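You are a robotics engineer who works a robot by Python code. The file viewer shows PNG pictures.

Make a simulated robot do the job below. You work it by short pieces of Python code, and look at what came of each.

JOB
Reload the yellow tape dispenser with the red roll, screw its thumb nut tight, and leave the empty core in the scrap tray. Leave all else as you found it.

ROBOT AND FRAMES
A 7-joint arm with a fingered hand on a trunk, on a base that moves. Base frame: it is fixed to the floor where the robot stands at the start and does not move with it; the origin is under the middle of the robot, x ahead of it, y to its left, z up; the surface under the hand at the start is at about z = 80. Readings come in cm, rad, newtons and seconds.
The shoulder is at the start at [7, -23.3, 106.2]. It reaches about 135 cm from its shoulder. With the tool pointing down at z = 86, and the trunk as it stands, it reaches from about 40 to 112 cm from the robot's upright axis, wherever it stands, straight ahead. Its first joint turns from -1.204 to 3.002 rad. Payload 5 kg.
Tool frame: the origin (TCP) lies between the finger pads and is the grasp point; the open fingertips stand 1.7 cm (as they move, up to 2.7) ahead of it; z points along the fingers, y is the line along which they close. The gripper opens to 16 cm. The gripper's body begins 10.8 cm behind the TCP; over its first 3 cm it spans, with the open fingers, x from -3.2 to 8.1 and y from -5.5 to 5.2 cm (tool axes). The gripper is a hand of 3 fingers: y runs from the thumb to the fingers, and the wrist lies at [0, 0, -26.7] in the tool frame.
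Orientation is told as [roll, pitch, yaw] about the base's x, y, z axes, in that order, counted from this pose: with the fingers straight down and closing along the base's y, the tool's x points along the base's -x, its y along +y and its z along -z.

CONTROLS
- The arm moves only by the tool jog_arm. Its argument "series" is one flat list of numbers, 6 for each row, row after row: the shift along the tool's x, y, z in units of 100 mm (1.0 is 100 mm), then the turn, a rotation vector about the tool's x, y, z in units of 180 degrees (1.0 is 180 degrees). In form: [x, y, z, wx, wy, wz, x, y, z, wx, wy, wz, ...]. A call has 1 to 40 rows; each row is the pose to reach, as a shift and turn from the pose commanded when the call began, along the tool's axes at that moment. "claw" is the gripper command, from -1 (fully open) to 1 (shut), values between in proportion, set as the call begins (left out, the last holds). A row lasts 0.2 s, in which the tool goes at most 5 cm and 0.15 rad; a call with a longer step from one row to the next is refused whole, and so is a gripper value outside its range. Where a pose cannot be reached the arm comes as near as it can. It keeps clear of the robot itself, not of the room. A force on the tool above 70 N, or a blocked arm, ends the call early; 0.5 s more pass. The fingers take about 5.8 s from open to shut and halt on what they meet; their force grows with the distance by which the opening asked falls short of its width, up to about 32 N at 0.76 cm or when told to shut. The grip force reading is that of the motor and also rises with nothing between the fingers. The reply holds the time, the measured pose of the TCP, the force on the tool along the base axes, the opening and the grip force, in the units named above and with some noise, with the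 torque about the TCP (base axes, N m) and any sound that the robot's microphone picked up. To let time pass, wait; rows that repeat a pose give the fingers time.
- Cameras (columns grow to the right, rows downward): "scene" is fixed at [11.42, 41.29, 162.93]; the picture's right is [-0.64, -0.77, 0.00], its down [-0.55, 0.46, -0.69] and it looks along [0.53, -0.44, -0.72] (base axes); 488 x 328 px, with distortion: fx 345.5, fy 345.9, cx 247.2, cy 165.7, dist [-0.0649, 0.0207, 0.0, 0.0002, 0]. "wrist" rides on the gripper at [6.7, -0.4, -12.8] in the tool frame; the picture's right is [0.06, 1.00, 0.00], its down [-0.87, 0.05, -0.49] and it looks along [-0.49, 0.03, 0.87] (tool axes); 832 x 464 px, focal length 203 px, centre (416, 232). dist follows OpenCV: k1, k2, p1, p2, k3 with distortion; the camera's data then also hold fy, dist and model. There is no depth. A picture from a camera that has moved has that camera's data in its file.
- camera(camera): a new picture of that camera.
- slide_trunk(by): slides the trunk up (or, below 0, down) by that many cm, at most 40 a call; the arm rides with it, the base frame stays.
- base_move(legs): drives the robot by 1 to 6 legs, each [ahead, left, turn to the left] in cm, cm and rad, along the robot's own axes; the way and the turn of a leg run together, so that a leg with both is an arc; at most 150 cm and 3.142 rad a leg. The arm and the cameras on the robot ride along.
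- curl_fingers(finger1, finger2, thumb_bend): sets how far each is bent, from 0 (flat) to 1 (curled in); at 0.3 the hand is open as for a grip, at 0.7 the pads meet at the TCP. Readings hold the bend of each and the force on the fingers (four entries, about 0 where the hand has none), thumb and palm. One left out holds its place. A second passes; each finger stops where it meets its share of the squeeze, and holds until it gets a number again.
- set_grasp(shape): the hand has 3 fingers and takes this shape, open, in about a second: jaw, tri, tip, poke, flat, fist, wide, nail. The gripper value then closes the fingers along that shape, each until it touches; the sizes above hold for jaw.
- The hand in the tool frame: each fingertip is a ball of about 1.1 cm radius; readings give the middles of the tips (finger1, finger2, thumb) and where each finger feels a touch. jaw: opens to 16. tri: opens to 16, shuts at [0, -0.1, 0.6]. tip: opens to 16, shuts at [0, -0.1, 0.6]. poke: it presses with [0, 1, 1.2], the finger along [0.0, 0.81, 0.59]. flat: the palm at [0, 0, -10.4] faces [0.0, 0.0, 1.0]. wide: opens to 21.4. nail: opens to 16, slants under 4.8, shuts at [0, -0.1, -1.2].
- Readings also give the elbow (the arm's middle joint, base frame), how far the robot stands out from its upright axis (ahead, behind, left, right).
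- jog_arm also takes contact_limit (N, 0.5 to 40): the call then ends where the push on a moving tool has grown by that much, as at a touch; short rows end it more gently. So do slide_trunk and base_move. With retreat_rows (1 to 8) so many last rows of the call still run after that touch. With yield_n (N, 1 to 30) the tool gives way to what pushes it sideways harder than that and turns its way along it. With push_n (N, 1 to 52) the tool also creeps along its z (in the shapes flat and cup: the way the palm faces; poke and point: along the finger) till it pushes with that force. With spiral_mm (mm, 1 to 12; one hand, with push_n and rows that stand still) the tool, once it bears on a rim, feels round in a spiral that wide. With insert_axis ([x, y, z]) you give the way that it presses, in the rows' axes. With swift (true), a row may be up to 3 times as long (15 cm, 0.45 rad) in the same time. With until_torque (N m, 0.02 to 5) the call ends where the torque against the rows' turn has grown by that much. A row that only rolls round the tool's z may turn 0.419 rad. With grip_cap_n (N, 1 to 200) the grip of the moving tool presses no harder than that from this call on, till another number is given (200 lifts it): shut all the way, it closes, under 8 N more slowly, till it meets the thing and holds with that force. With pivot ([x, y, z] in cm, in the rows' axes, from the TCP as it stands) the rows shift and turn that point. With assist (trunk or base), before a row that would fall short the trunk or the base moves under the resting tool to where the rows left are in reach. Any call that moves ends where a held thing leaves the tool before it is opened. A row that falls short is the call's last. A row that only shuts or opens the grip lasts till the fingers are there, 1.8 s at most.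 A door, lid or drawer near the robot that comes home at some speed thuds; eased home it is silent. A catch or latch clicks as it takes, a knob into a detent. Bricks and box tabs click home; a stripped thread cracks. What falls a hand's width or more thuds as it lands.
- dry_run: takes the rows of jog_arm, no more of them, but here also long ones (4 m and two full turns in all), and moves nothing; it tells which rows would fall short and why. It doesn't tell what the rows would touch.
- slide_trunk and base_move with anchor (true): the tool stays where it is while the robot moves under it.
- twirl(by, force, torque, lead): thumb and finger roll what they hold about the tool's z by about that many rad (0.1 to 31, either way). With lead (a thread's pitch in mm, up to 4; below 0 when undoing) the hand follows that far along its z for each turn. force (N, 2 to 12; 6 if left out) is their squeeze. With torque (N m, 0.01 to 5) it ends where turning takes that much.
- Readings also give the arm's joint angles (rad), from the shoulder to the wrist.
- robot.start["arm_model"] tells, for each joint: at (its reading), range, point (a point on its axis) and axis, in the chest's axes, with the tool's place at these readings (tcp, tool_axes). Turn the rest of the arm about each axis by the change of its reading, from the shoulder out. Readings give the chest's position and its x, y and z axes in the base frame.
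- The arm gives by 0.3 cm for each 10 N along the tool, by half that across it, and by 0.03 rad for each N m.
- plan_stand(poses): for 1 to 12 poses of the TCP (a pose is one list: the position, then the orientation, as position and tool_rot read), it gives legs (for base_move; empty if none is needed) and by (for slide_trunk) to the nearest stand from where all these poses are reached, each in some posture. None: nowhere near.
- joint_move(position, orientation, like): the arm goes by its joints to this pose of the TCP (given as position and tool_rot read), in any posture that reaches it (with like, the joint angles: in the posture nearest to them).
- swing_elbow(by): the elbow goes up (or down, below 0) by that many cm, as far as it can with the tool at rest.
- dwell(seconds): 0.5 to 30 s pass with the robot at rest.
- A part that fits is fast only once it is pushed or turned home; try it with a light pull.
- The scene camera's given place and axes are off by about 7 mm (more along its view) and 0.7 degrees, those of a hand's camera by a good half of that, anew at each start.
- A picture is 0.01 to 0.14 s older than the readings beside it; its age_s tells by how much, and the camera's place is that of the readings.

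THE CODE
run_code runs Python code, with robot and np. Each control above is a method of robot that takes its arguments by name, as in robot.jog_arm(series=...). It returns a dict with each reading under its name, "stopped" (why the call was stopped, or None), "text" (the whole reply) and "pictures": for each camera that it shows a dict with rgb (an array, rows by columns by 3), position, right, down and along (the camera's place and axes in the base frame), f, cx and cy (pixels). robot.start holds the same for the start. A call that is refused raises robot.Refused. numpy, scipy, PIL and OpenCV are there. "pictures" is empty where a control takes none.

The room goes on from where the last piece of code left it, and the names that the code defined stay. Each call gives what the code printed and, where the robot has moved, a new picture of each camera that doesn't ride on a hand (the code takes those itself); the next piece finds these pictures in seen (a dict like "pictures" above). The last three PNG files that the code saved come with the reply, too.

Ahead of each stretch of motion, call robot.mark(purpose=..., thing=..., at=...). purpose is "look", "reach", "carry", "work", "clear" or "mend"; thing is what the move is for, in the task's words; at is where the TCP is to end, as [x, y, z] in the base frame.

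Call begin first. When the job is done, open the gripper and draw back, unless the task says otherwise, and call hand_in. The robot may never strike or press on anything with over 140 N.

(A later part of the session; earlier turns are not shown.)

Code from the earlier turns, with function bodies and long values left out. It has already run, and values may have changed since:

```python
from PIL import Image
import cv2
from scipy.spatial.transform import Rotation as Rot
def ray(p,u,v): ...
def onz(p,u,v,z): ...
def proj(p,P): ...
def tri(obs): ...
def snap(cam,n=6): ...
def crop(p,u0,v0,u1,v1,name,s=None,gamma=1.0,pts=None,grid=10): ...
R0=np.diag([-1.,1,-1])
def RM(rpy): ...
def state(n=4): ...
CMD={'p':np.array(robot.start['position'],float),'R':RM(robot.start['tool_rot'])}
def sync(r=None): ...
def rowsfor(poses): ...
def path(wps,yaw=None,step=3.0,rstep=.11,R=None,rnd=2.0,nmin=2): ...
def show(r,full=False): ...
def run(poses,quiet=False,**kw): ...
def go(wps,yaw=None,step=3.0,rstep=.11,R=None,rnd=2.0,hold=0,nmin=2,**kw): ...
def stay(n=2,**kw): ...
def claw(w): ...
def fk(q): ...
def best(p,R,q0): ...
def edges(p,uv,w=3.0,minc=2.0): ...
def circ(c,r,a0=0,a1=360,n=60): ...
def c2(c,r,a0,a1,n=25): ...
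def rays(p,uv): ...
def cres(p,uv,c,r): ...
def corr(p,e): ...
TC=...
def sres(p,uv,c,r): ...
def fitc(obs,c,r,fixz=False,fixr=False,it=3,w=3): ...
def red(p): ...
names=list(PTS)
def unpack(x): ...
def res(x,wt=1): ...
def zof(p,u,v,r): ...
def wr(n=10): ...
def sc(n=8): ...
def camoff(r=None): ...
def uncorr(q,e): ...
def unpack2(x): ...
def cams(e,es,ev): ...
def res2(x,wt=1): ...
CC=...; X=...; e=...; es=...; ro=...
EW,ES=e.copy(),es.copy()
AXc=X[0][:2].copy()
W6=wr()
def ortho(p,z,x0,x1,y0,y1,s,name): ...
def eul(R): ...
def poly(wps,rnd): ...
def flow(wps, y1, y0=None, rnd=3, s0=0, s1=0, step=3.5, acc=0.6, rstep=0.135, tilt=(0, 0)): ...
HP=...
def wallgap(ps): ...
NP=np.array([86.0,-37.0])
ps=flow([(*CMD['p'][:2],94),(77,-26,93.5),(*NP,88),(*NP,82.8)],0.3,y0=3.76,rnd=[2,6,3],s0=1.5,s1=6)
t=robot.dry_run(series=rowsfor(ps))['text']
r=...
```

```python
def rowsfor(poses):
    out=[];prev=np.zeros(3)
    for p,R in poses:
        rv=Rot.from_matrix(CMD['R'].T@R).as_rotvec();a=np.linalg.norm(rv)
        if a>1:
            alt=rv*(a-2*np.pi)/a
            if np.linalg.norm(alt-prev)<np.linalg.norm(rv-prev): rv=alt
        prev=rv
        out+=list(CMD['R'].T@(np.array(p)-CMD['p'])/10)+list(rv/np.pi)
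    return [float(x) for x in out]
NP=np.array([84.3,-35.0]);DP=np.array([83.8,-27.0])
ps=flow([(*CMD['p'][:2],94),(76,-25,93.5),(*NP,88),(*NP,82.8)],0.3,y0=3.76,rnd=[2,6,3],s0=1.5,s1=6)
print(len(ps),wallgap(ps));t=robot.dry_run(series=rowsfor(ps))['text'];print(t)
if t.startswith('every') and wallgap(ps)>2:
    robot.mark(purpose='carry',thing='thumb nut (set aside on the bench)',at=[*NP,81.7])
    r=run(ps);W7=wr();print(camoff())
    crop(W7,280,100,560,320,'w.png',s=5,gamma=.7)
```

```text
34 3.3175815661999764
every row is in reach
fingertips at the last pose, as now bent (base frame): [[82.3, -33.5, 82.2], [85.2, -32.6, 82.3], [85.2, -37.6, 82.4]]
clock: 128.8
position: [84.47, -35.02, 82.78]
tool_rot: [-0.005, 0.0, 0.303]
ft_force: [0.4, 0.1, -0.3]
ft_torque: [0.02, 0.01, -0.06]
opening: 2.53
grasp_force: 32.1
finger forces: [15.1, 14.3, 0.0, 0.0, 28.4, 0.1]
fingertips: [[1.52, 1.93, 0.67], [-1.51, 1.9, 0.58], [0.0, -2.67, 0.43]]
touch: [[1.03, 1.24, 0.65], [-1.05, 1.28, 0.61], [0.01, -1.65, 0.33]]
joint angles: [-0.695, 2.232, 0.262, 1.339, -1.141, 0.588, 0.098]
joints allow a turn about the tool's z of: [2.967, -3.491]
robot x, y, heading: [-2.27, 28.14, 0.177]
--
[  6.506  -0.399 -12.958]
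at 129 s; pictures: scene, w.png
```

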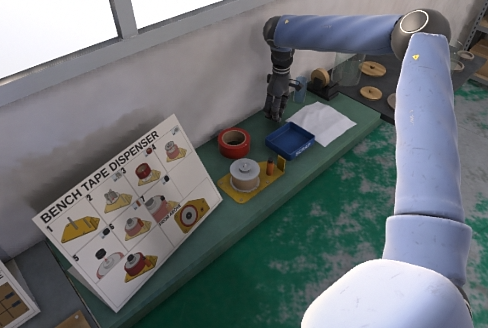

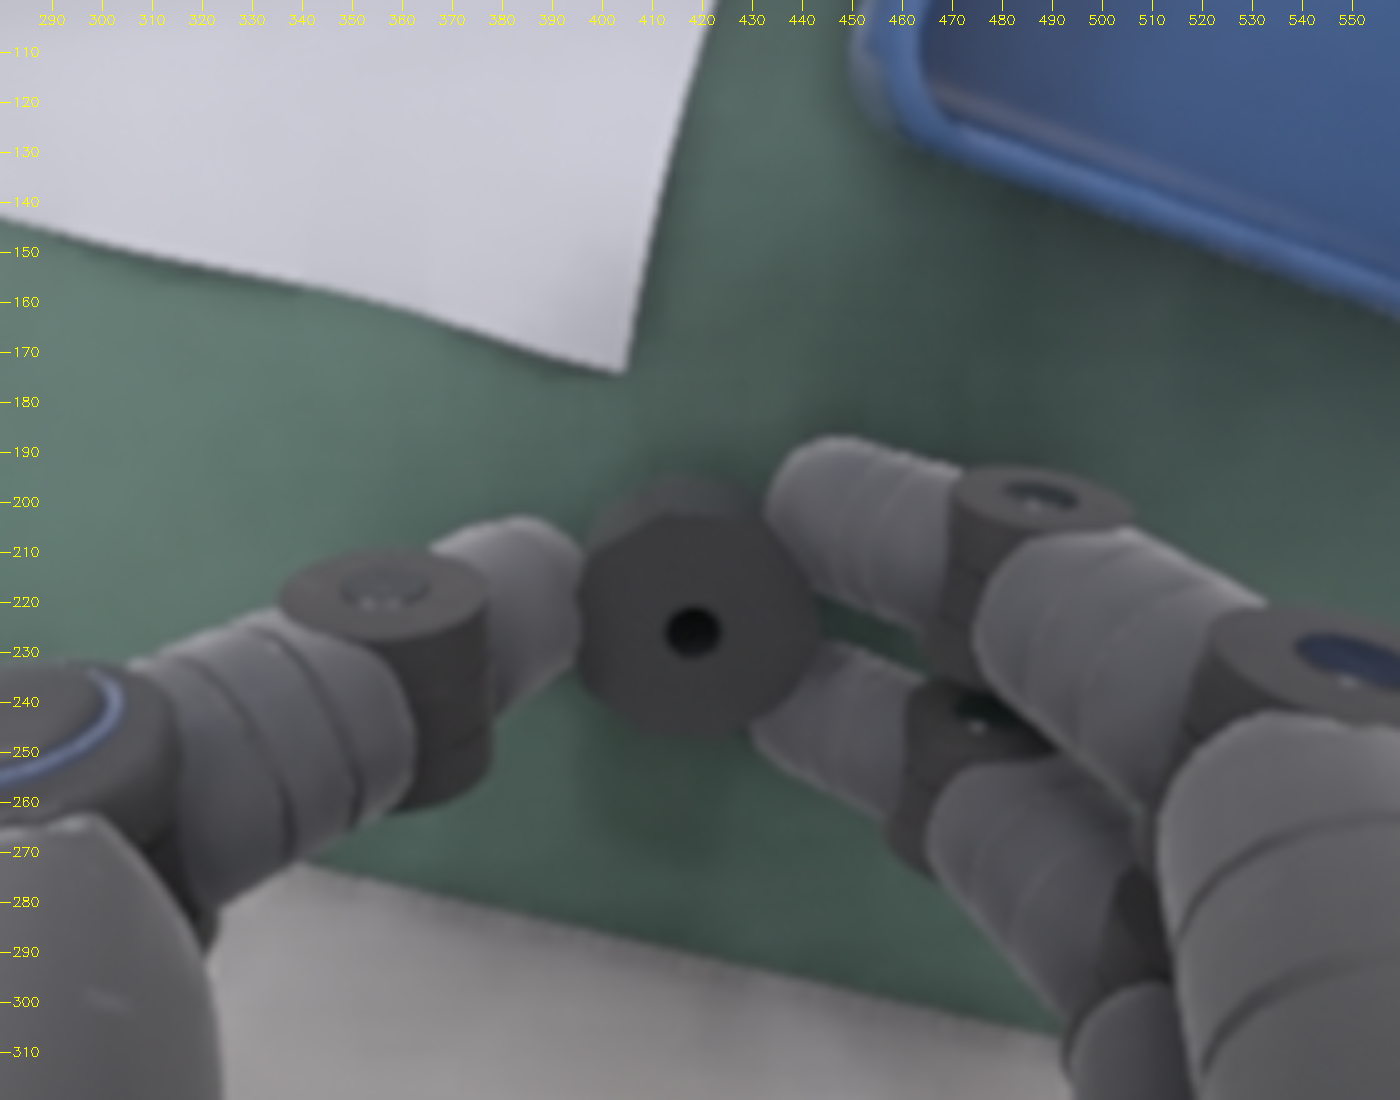

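```python
def line(dz,st=.15):
    n=int(np.ceil(abs(dz)/st));return [(CMD['p']+[0,0,dz*k/n],CMD['R']) for k in range(1,n+1)]
r=run(line(-1.6,.15),contact_limit=3);W8=wr();print(camoff());r8=r
crop(W8,330,150,510,290,'w.png',s=8,gamma=.7)
```

```text
clock: 131.2
position: [84.22, -34.97, 81.76]
tool_rot: [-0.005, 0.0, 0.303]
ft_force: [0.7, 0.1, 0.1]
ft_torque: [0.02, -0.02, 0.02]
opening: 2.52
grasp_force: 32.0
finger forces: [17.1, 14.4, 0.1, 0.0, 29.3, 0.0]
fingertips: [[1.45, 1.91, 0.59], [-1.51, 1.9, 0.58], [0.0, -2.67, 0.43]]
touch: [[1.1, 1.32, 0.7], [-1.11, 1.29, 0.65], [0.03, -1.68, 0.44]]
joint angles: [-0.703, 2.224, 0.262, 1.346, -1.131, 0.578, 0.105]
joints allow a turn about the tool's z of: [2.967, -3.491]
robot x, y, heading: [-2.27, 28.14, 0.177]
stopped in row 10: the force on the tool changed by as much as was asked; the commanded pose now lies on the row's line, as far along as the tool got
--
[  6.508  -0.471 -12.908]
at 131 s; pictures: scene, w.png
```

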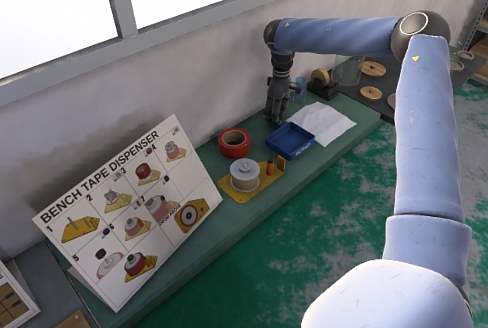

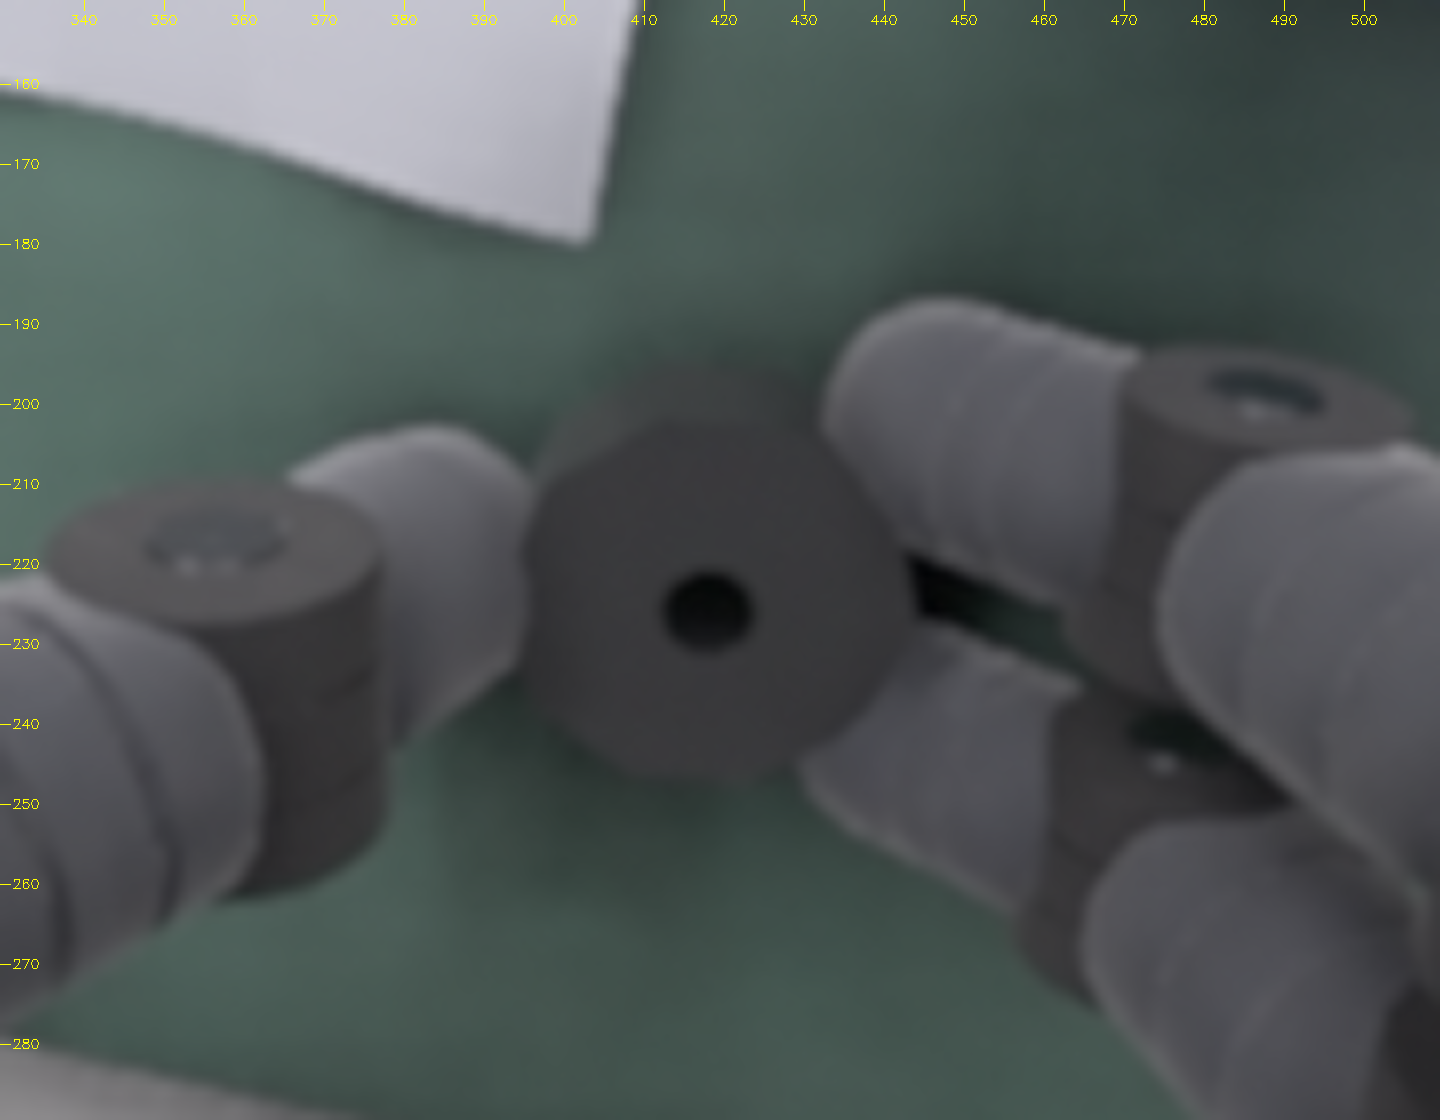

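```python
robot.mark(purpose='clear',thing='thumb nut',at=[*NP,81.8])
r=stay(2,claw=claw(4.8));W9=wr();r9=r
crop(W9,330,150,510,290,'w2.png',s=6,gamma=.7)
YW=0.6
robot.mark(purpose='reach',thing='cover disc of the dispenser',at=[*AXc,87.7])
CMD['p'][:2]=NP
ps=flow([(*NP,92),(*AXc,94),(*AXc,88.6)],YW,rnd=[6,3.5],s0=3,s1=4)
r=run(ps+[ps[-1]]);W10=wr();print(camoff());r10=r
crop(W10,330,130,510,290,'w.png',s=8,gamma=.7,pts=proj(W10,np.vstack([circ([*AXc,87.05],1.8),circ([*AXc,85.94],4.63),circ([*AXc,88.1],.4,n=12)])))
```

```text
clock: 132.9
position: [84.33, -34.82, 81.81]
tool_rot: [-0.003, 0.0, 0.303]
ft_force: [-0.7, 0.1, 1.4]
mean force: [0.08, -0.27, 1.09]
ft_torque: [0.07, 0.04, 0.02]
opening: 5.38
grasp_force: 0.2
finger forces: [0.6, 0.5, 0.0, 0.0, 0.0, 0.0]
fingertips: [[1.47, 3.91, 0.55], [-1.49, 3.89, 0.6], [-0.06, -3.65, 0.55]]
touch: [[1.49, 3.91, 1.82], [-1.43, 3.86, 1.76], -]
joint angles: [-0.703, 2.224, 0.262, 1.347, -1.131, 0.578, 0.106]
joints allow a turn about the tool's z of: [2.967, -3.491]
robot x, y, heading: [-2.27, 28.14, 0.177]
--
clock: 137.3
position: [68.05, -5.17, 88.75]
tool_rot: [0.004, -0.003, 0.596]
ft_force: [0.0, 0.1, 0.7]
ft_torque: [0.0, -0.01, -0.02]
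opening: 4.83
grasp_force: 0.1
finger forces: [0.0, 0.0, 0.0, 0.0, 0.0, 0.0]
fingertips: [[1.53, 3.5, 0.74], [-1.56, 3.52, 0.7], [-0.06, -3.65, 0.55]]
joint angles: [-0.466, 2.265, 0.456, 2.047, -1.159, 0.475, 0.476]
joints allow a turn about the tool's z of: [2.443, -3.491]
robot x, y, heading: [-2.27, 28.14, 0.177]
--
[  6.72   -0.488 -12.762]
at 137 s; pictures: scene, w2.png, w.png
```

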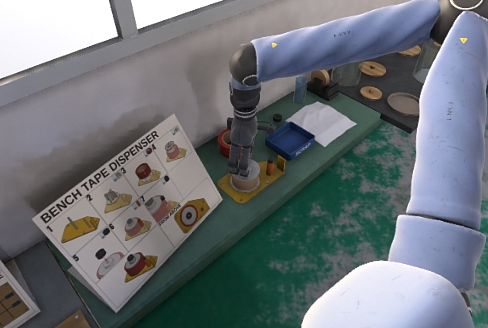

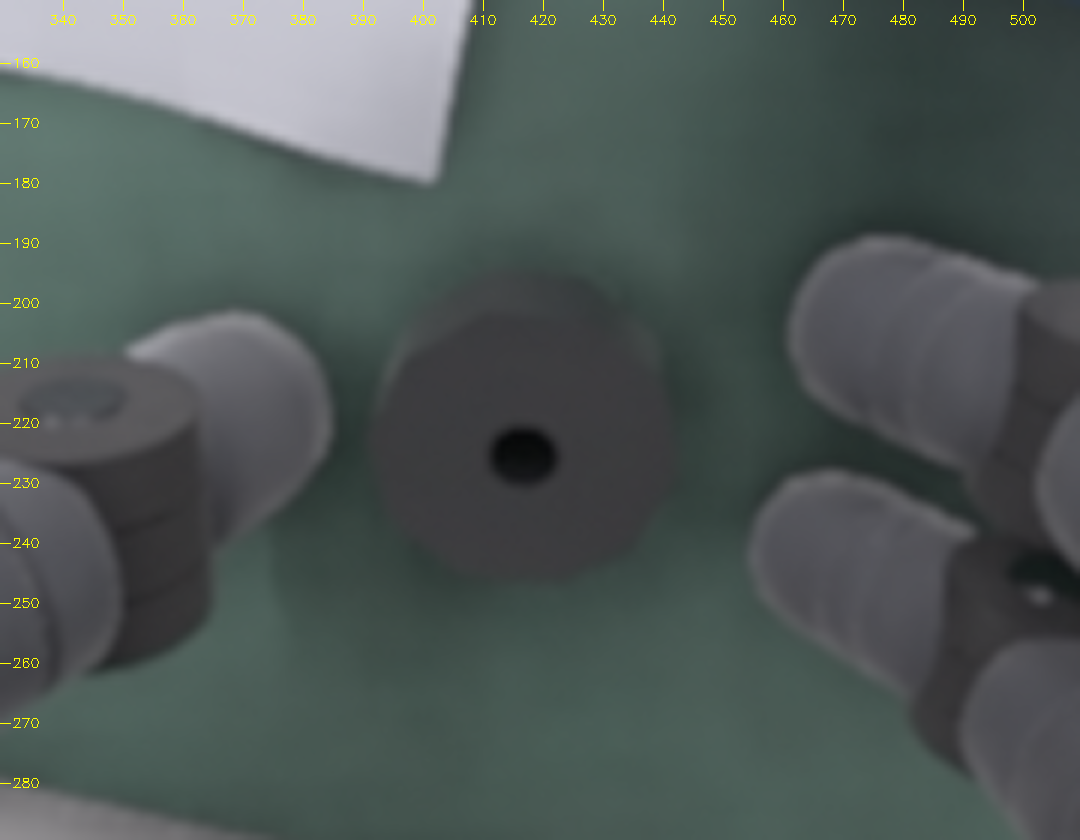

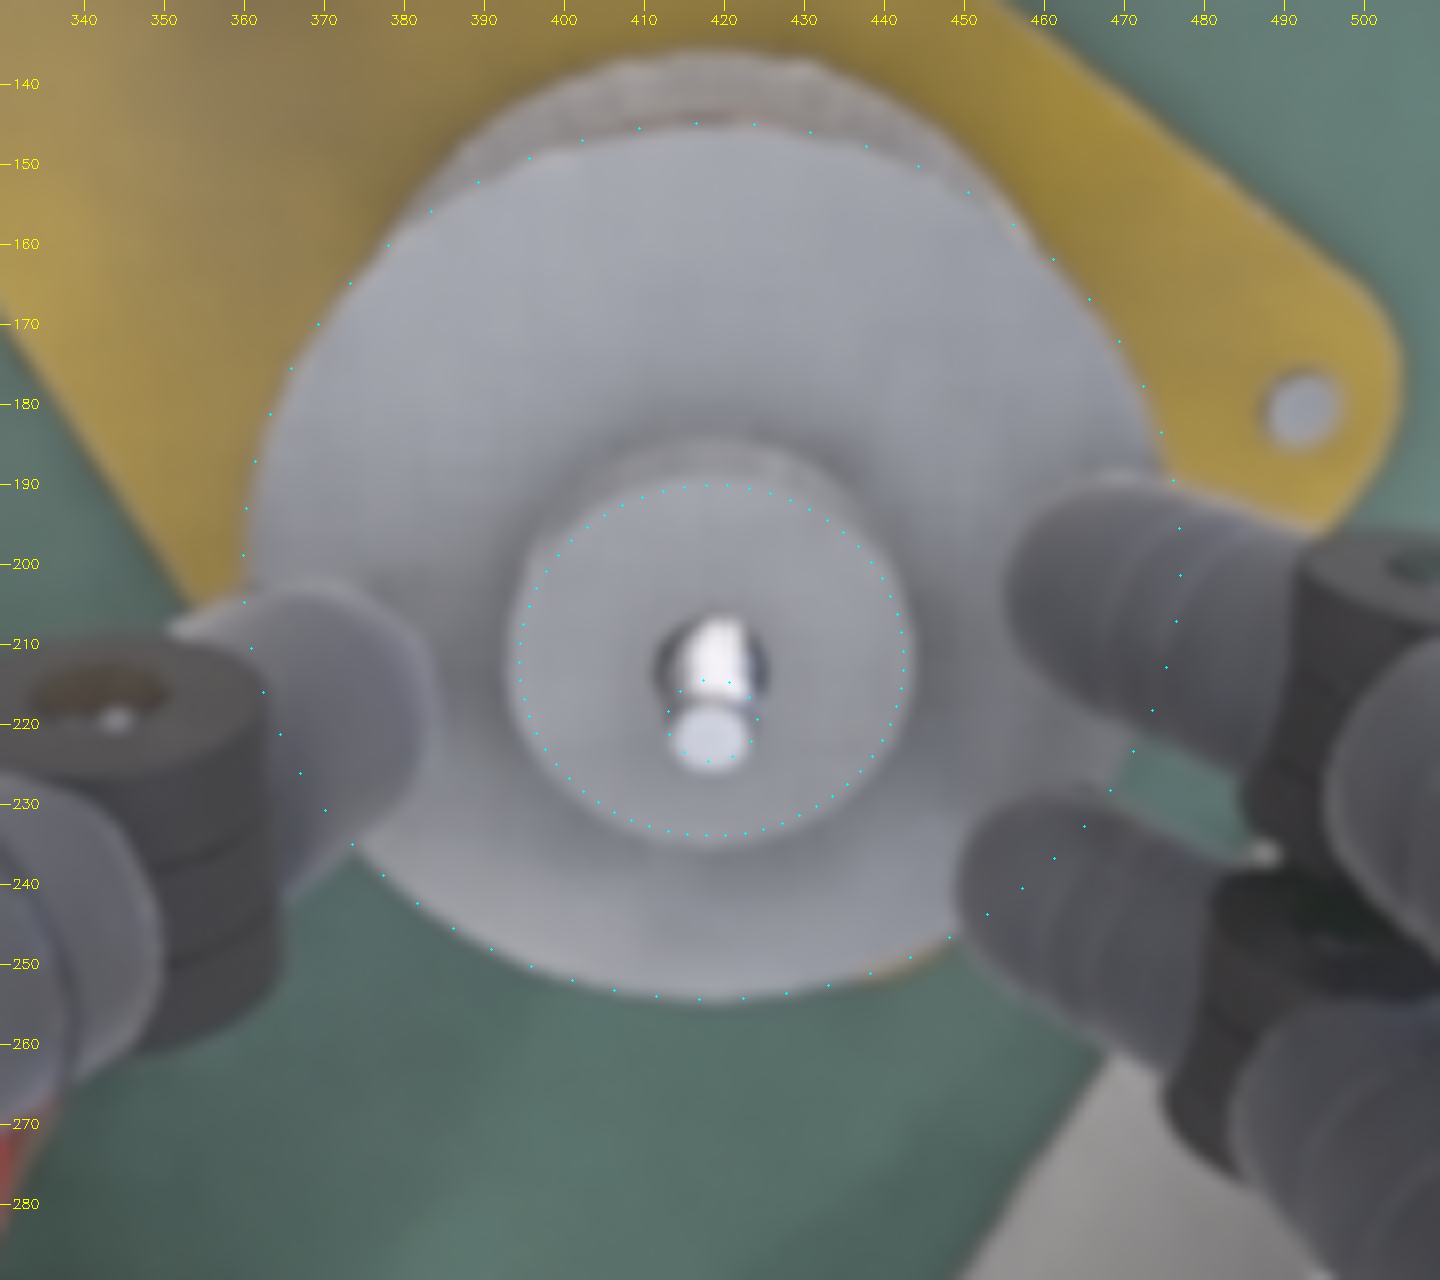

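```python
T=corr(TC,EW)
def tcp_of(w):
    M=np.stack([w['right'],w['down'],w['along']],1);Mt=np.stack([T['right'],T['down'],T['along']],1);Rw=M@np.linalg.inv(Mt)
    return w['position']-Rw@T['position'],Rw
tp,_=tcp_of(W10);print(tp)
xb,m,_=fitc([(W10,0,360)],[*AXc,87.05],1.88,fixz=True,w=2);print('boss',xb,m,'rel',xb[:3]-tp)
print('hole',onz(W10,418.4,213.2,87.05),[onz(W10,418.3,221.7,z) for z in (88.4,88.6)])
d=xb[:2]-tp[:2]
ps=[(CMD['p']+[*(d*min(1,k/3)),-.17*k],CMD['R']) for k in range(1,9)]
tgt=ps[-1][0][:2].copy()
r=run(ps,contact_limit=2);CMD['p'][:2]=tgt;print(camoff())
```

```text
[68.053 -5.246 88.689]
boss [67.902 -5.311 87.05   1.901] 0.1039447067152454 rel [-0.151 -0.065 -1.639]
hole [67.878 -5.32  87.05 ] [array([67.904, -5.319, 88.4  ]), array([67.824, -5.383, 88.6  ])]
clock: 139.1
position: [67.91, -5.3, 88.05]
tool_rot: [0.004, -0.003, 0.596]
ft_force: [-0.1, -0.7, 1.2]
ft_torque: [0.02, 0.01, 0.0]
opening: 4.82
grasp_force: 0.0
finger forces: [0.6, 0.3, 0.0, 0.0, 0.0, 0.0]
fingertips: [[1.51, 3.49, 0.59], [-1.56, 3.52, 0.7], [-0.06, -3.65, 0.55]]
touch: [[1.9, 3.41, 1.92], [-1.25, 3.34, 1.92], -]
joint angles: [-0.473, 2.26, 0.452, 2.053, -1.152, 0.464, 0.482]
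joints allow a turn about the tool's z of: [2.443, -3.491]
robot x, y, heading: [-2.27, 28.14, 0.177]
stopped in row 6: the force on the tool changed by as much as was asked; the commanded pose now lies on the row's line, as far along as the tool got
--
[  6.541  -0.332 -12.811]
at 139 s; pictures: scene
```

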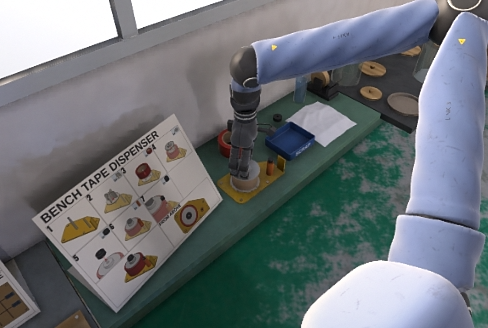

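```python
r=stay(3,claw=1,grip_cap_n=10);W11=wr();r11=r;print(tcp_of(W11)[0])
crop(W11,330,130,510,290,'w.png',s=8,gamma=.7,pts=proj(W11,np.vstack([circ([*AXc,87.05],1.9),circ([*AXc,85.94],4.63)])))
```

```text
clock: 141.3
position: [67.9, -5.3, 88.06]
tool_rot: [0.002, -0.003, 0.596]
ft_force: [0.0, 0.9, 1.7]
mean force: [0.07, 0.06, 0.77]
ft_torque: [0.0, -0.05, -0.02]
opening: 2.87
grasp_force: 9.0
finger forces: [3.6, 2.7, 0.1, 0.0, 6.3, 0.0]
fingertips: [[1.51, 2.13, 0.63], [-1.52, 2.14, 0.6], [-0.01, -2.86, 0.51]]
touch: [[1.21, 1.39, 0.8], [-0.94, 1.46, 0.76], [-0.16, -1.98, 0.79]]
joint angles: [-0.473, 2.262, 0.452, 2.053, -1.152, 0.463, 0.482]
joints allow a turn about the tool's z of: [2.443, -3.491]
robot x, y, heading: [-2.27, 28.14, 0.177]
--
[67.979 -5.177 88.042]
at 141 s; pictures: scene, w.png
```

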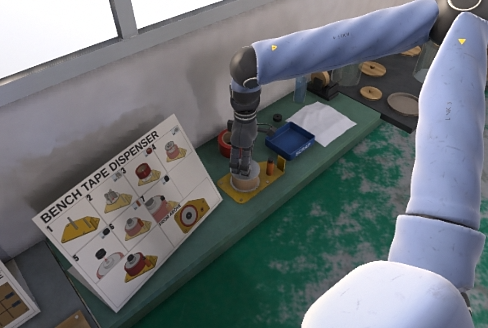

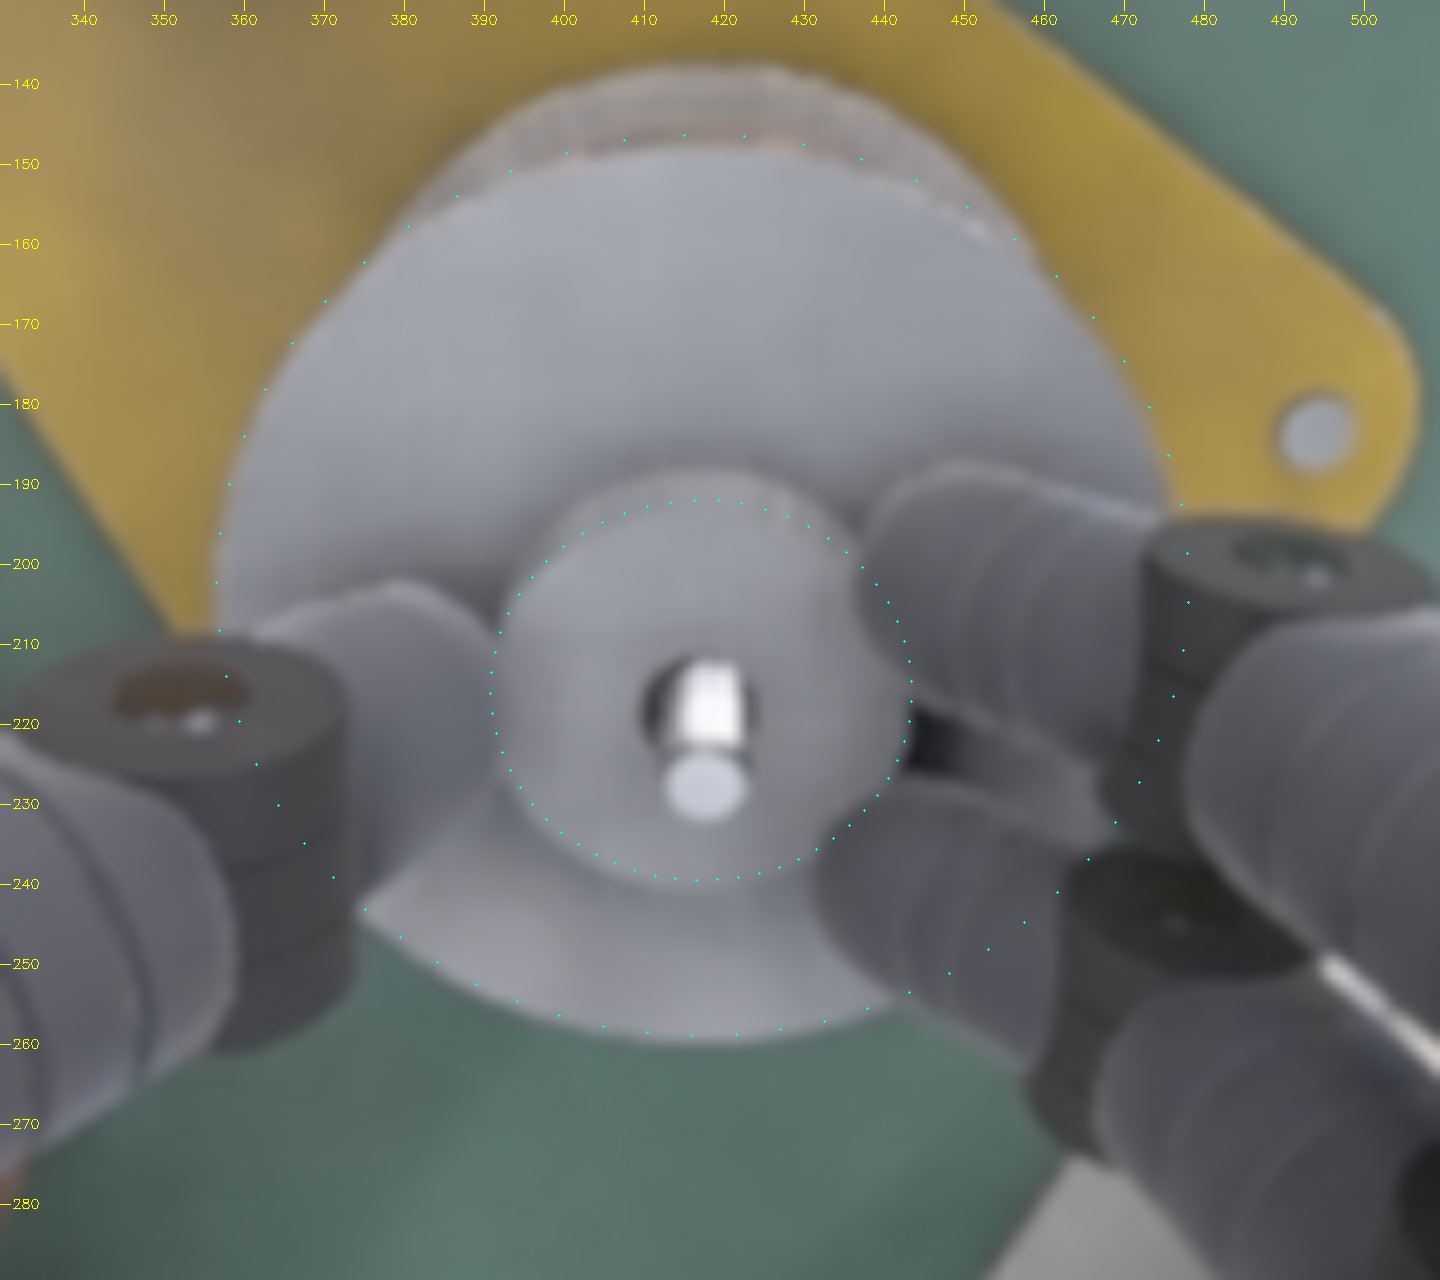

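```python
robot.mark(purpose='carry',thing='cover disc (set aside on the bench)',at=[*DP,82.3])
r=go([CMD['p']+[0,0,2.4]],step=.9);W12=wr();print(tcp_of(W12)[0])
crop(W12,330,120,510,280,'w.png',s=8,gamma=.7)
crop(sc(),205,115,325,210,'s.png',s=8,gamma=.7)
```

```text
clock: 142.7
position: [67.75, -5.26, 90.43]
tool_rot: [0.004, -0.005, 0.596]
ft_force: [-0.7, -0.1, 0.0]
ft_torque: [-0.01, 0.01, -0.01]
opening: 2.84
grasp_force: 10.5
finger forces: [4.5, 3.6, 0.0, 0.0, 7.3, 0.0]
fingertips: [[1.48, 2.1, 0.62], [-1.52, 2.14, 0.6], [0.01, -2.82, 0.41]]
touch: [[1.26, 1.46, 0.8], [-0.93, 1.43, 0.8], [-0.21, -1.99, 0.78]]
joint angles: [-0.44, 2.271, 0.454, 2.042, -1.173, 0.499, 0.469]
joints allow a turn about the tool's z of: [2.443, -3.491]
robot x, y, heading: [-2.27, 28.14, 0.177]
--
[67.949 -5.334 90.32 ]
at 143 s; pictures: scene, w.png, s.png
```

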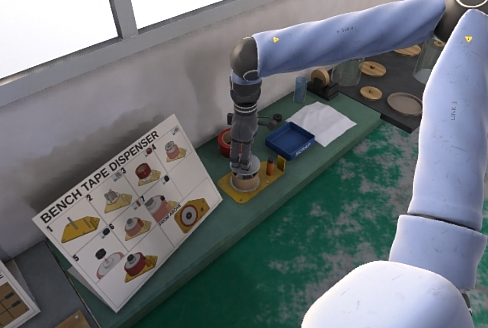

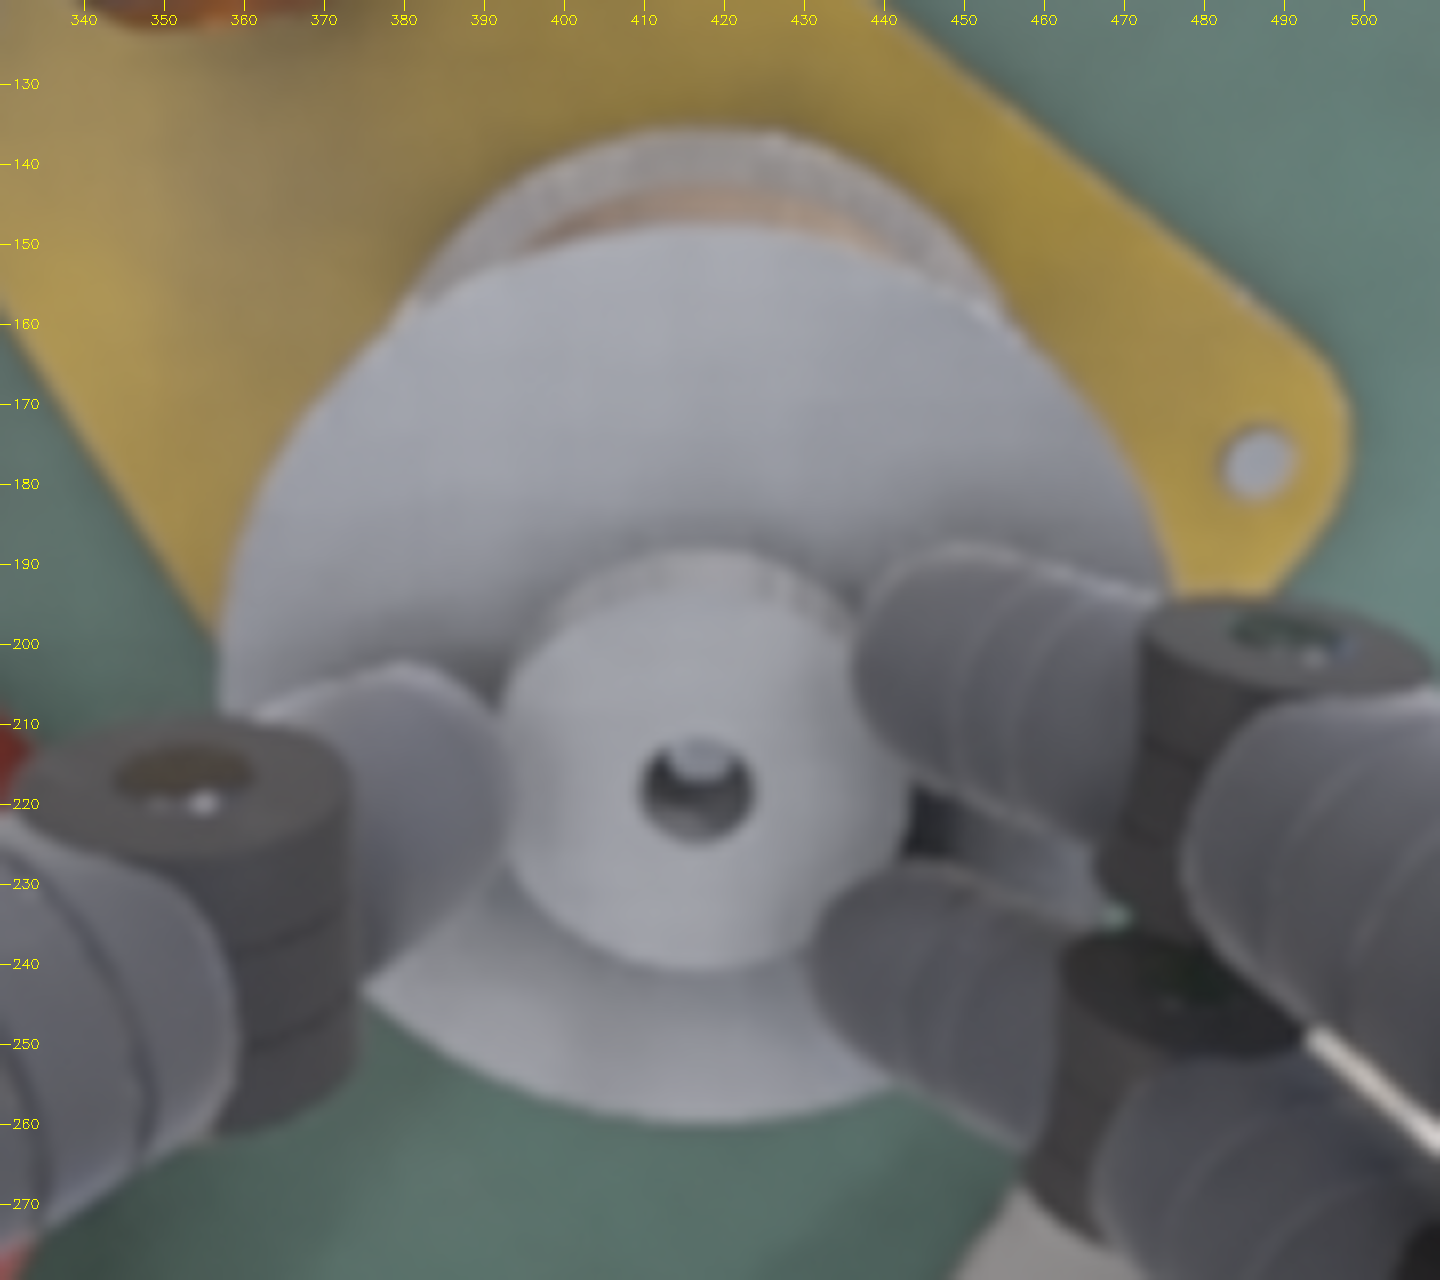

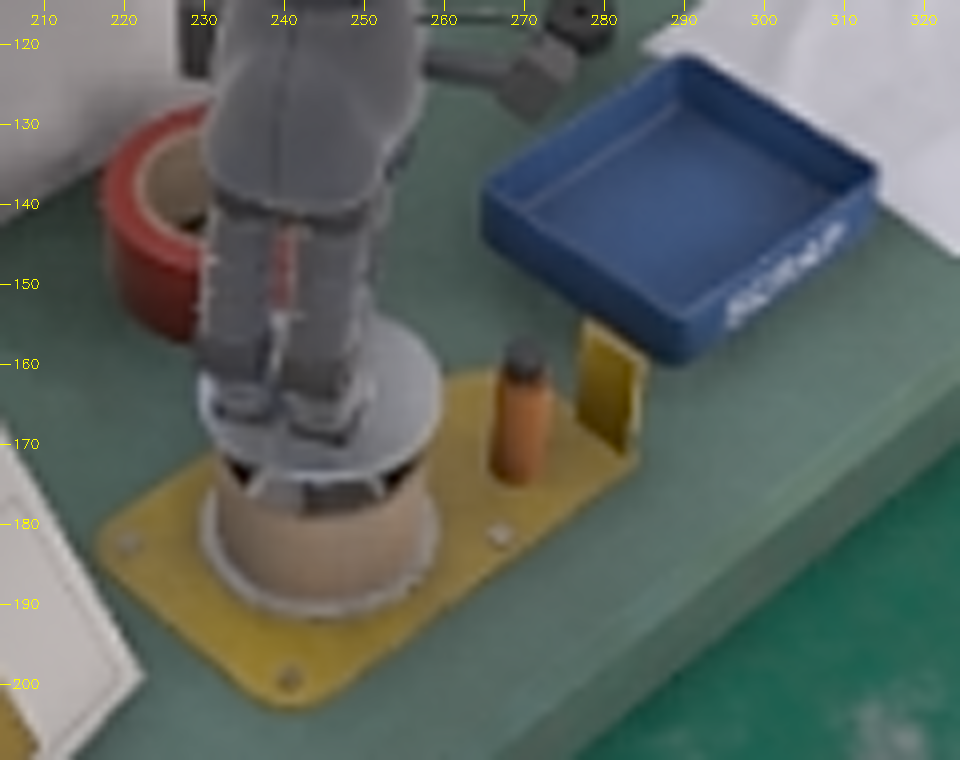

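```python
ps=flow([(*CMD['p'][:2],94.5),(*DP,92),(*DP,83.3)],0.3,rnd=[2,4],s0=2,s1=4,step=3,acc=.5)
print(wallgap(ps))
r=run(ps,quiet=True);print(r['stopped'],r['position'],r['opening'])
if not r['stopped']:
    r=run(line(-1.6,.15),contact_limit=2);CMD['p'][:2]=DP
W13=wr();print(tcp_of(W13)[0]);r13=r
crop(W13,290,100,550,300,'w.png',s=5,gamma=.7)
S13=sc(16);crop(S13,205,115,325,210,'s.png',s=12,gamma=.7)
```

```text
3.273581566199965
None [83.83, -26.97, 83.32] 2.84
clock: 149.2
position: [83.96, -26.87, 82.42]
tool_rot: [-0.002, 0.001, 0.302]
ft_force: [-0.9, -0.1, 0.9]
ft_torque: [-0.03, -0.02, 0.02]
opening: 2.86
grasp_force: 9.7
finger forces: [4.5, 3.8, 0.0, 0.0, 7.8, 0.0]
fingertips: [[1.51, 2.2, 0.56], [-1.52, 2.14, 0.6], [0.01, -2.82, 0.41]]
touch: [[1.21, 1.39, 0.76], [-0.9, 1.5, 0.76], [-0.26, -1.95, 0.76]]
joint angles: [-0.695, 2.255, 0.316, 1.473, -1.117, 0.545, 0.257]
joints allow a turn about the tool's z of: [2.793, -3.491]
robot x, y, heading: [-2.27, 28.14, 0.177]
stopped in row 9: the force on the tool changed by as much as was asked; the commanded pose now lies on the row's line, as far along as the tool got
--
[ 84.036 -26.979  82.182]
at 149 s; pictures: scene, w.png, s.png
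```

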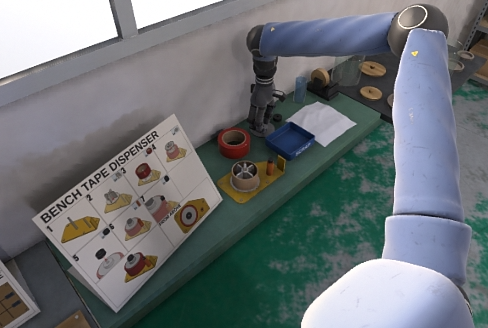

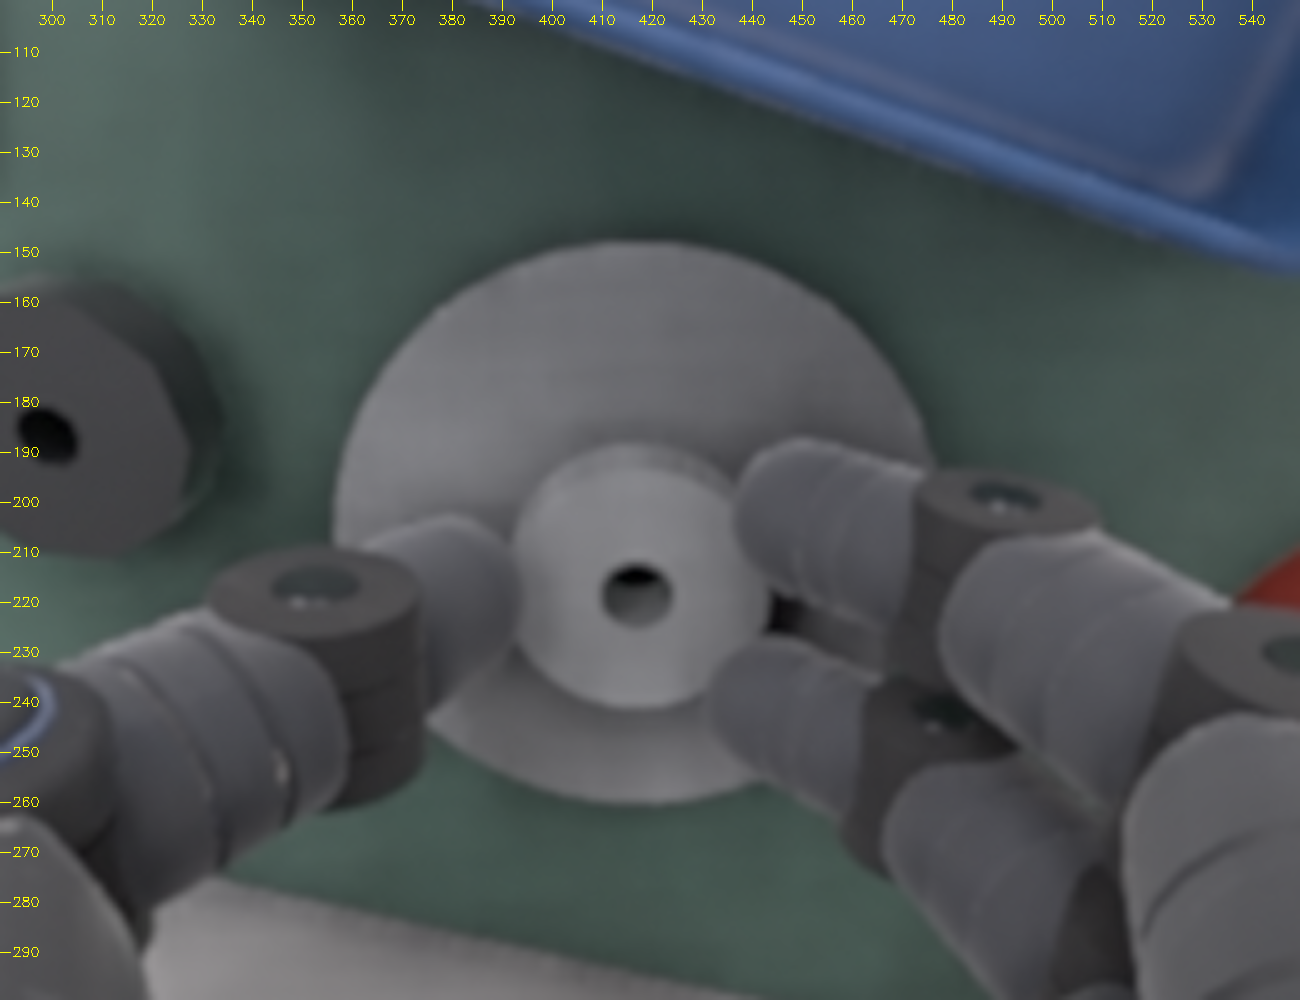

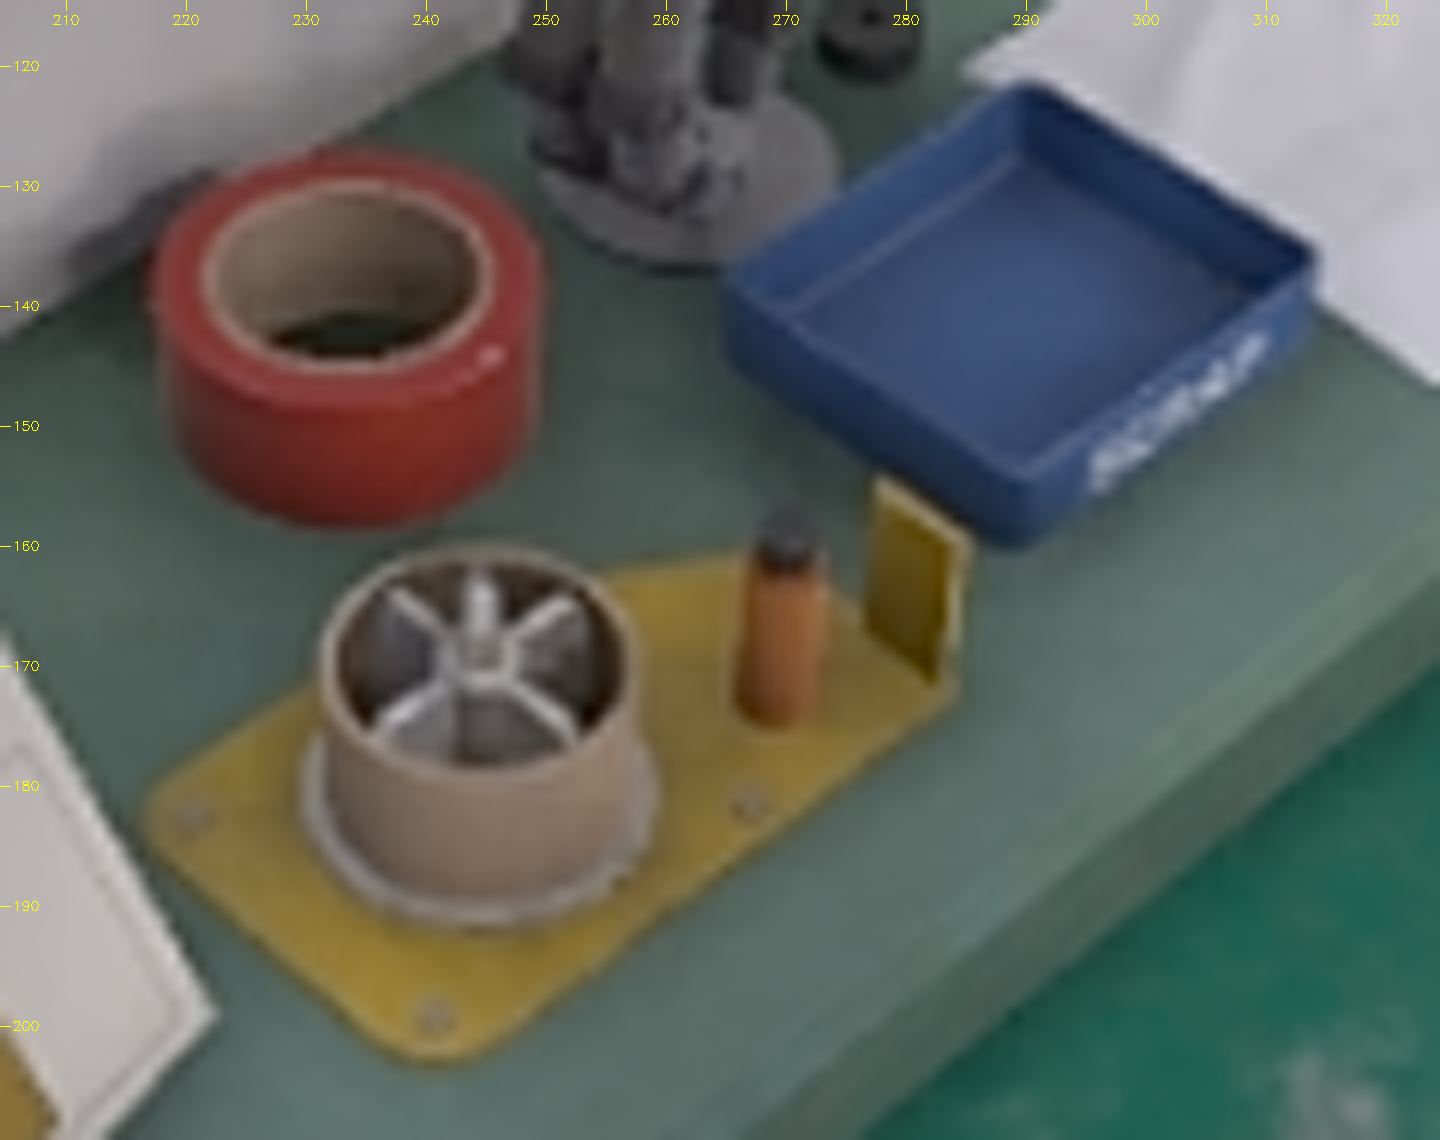

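```python
robot.mark(purpose='clear',thing='cover disc',at=[*DP,82.3])
r=stay(1,claw=claw(4.6),quiet=True);print(r['opening']);W14=wr();r14=r
AXc=np.array([67.89,-5.31])
robot.mark(purpose='reach',thing='empty core',at=[*AXc,85.1])
CMD['p']=np.array([83.87,-26.95,82.32])
ps=flow([(*DP,93),(*AXc,94),(*AXc,85.1)],YW,rnd=[5,3.5],s0=4,s1=5)
r=run(ps+[ps[-1]],claw=claw(10));W15=wr();print(tcp_of(W15)[0]);r15=r
crop(W15,300,110,540,310,'w.png',s=6,gamma=.7,pts=proj(W15,np.vstack([circ([*AXc,85.6],4.14),circ([*AXc,88.45],.33,n=12)])))
```

```text
4.85
clock: 154.9
position: [67.94, -5.29, 85.04]
tool_rot: [0.004, -0.002, 0.593]
ft_force: [0.5, -0.9, -0.3]
ft_torque: [-0.03, -0.02, -0.01]
opening: 9.78
grasp_force: 0.0
finger forces: [0.0, 0.0, 0.0, 0.0, 0.0, 0.1]
fingertips: [[1.51, 6.02, 0.71], [-1.5, 5.99, 0.69], [-0.05, -6.19, 0.49]]
joint angles: [-0.515, 2.253, 0.442, 2.061, -1.119, 0.419, 0.496]
joints allow a turn about the tool's z of: [2.443, -3.491]
robot x, y, heading: [-2.27, 28.14, 0.177]
--
[68.005 -5.342 85.069]
at 155 s; pictures: scene, w.png
```

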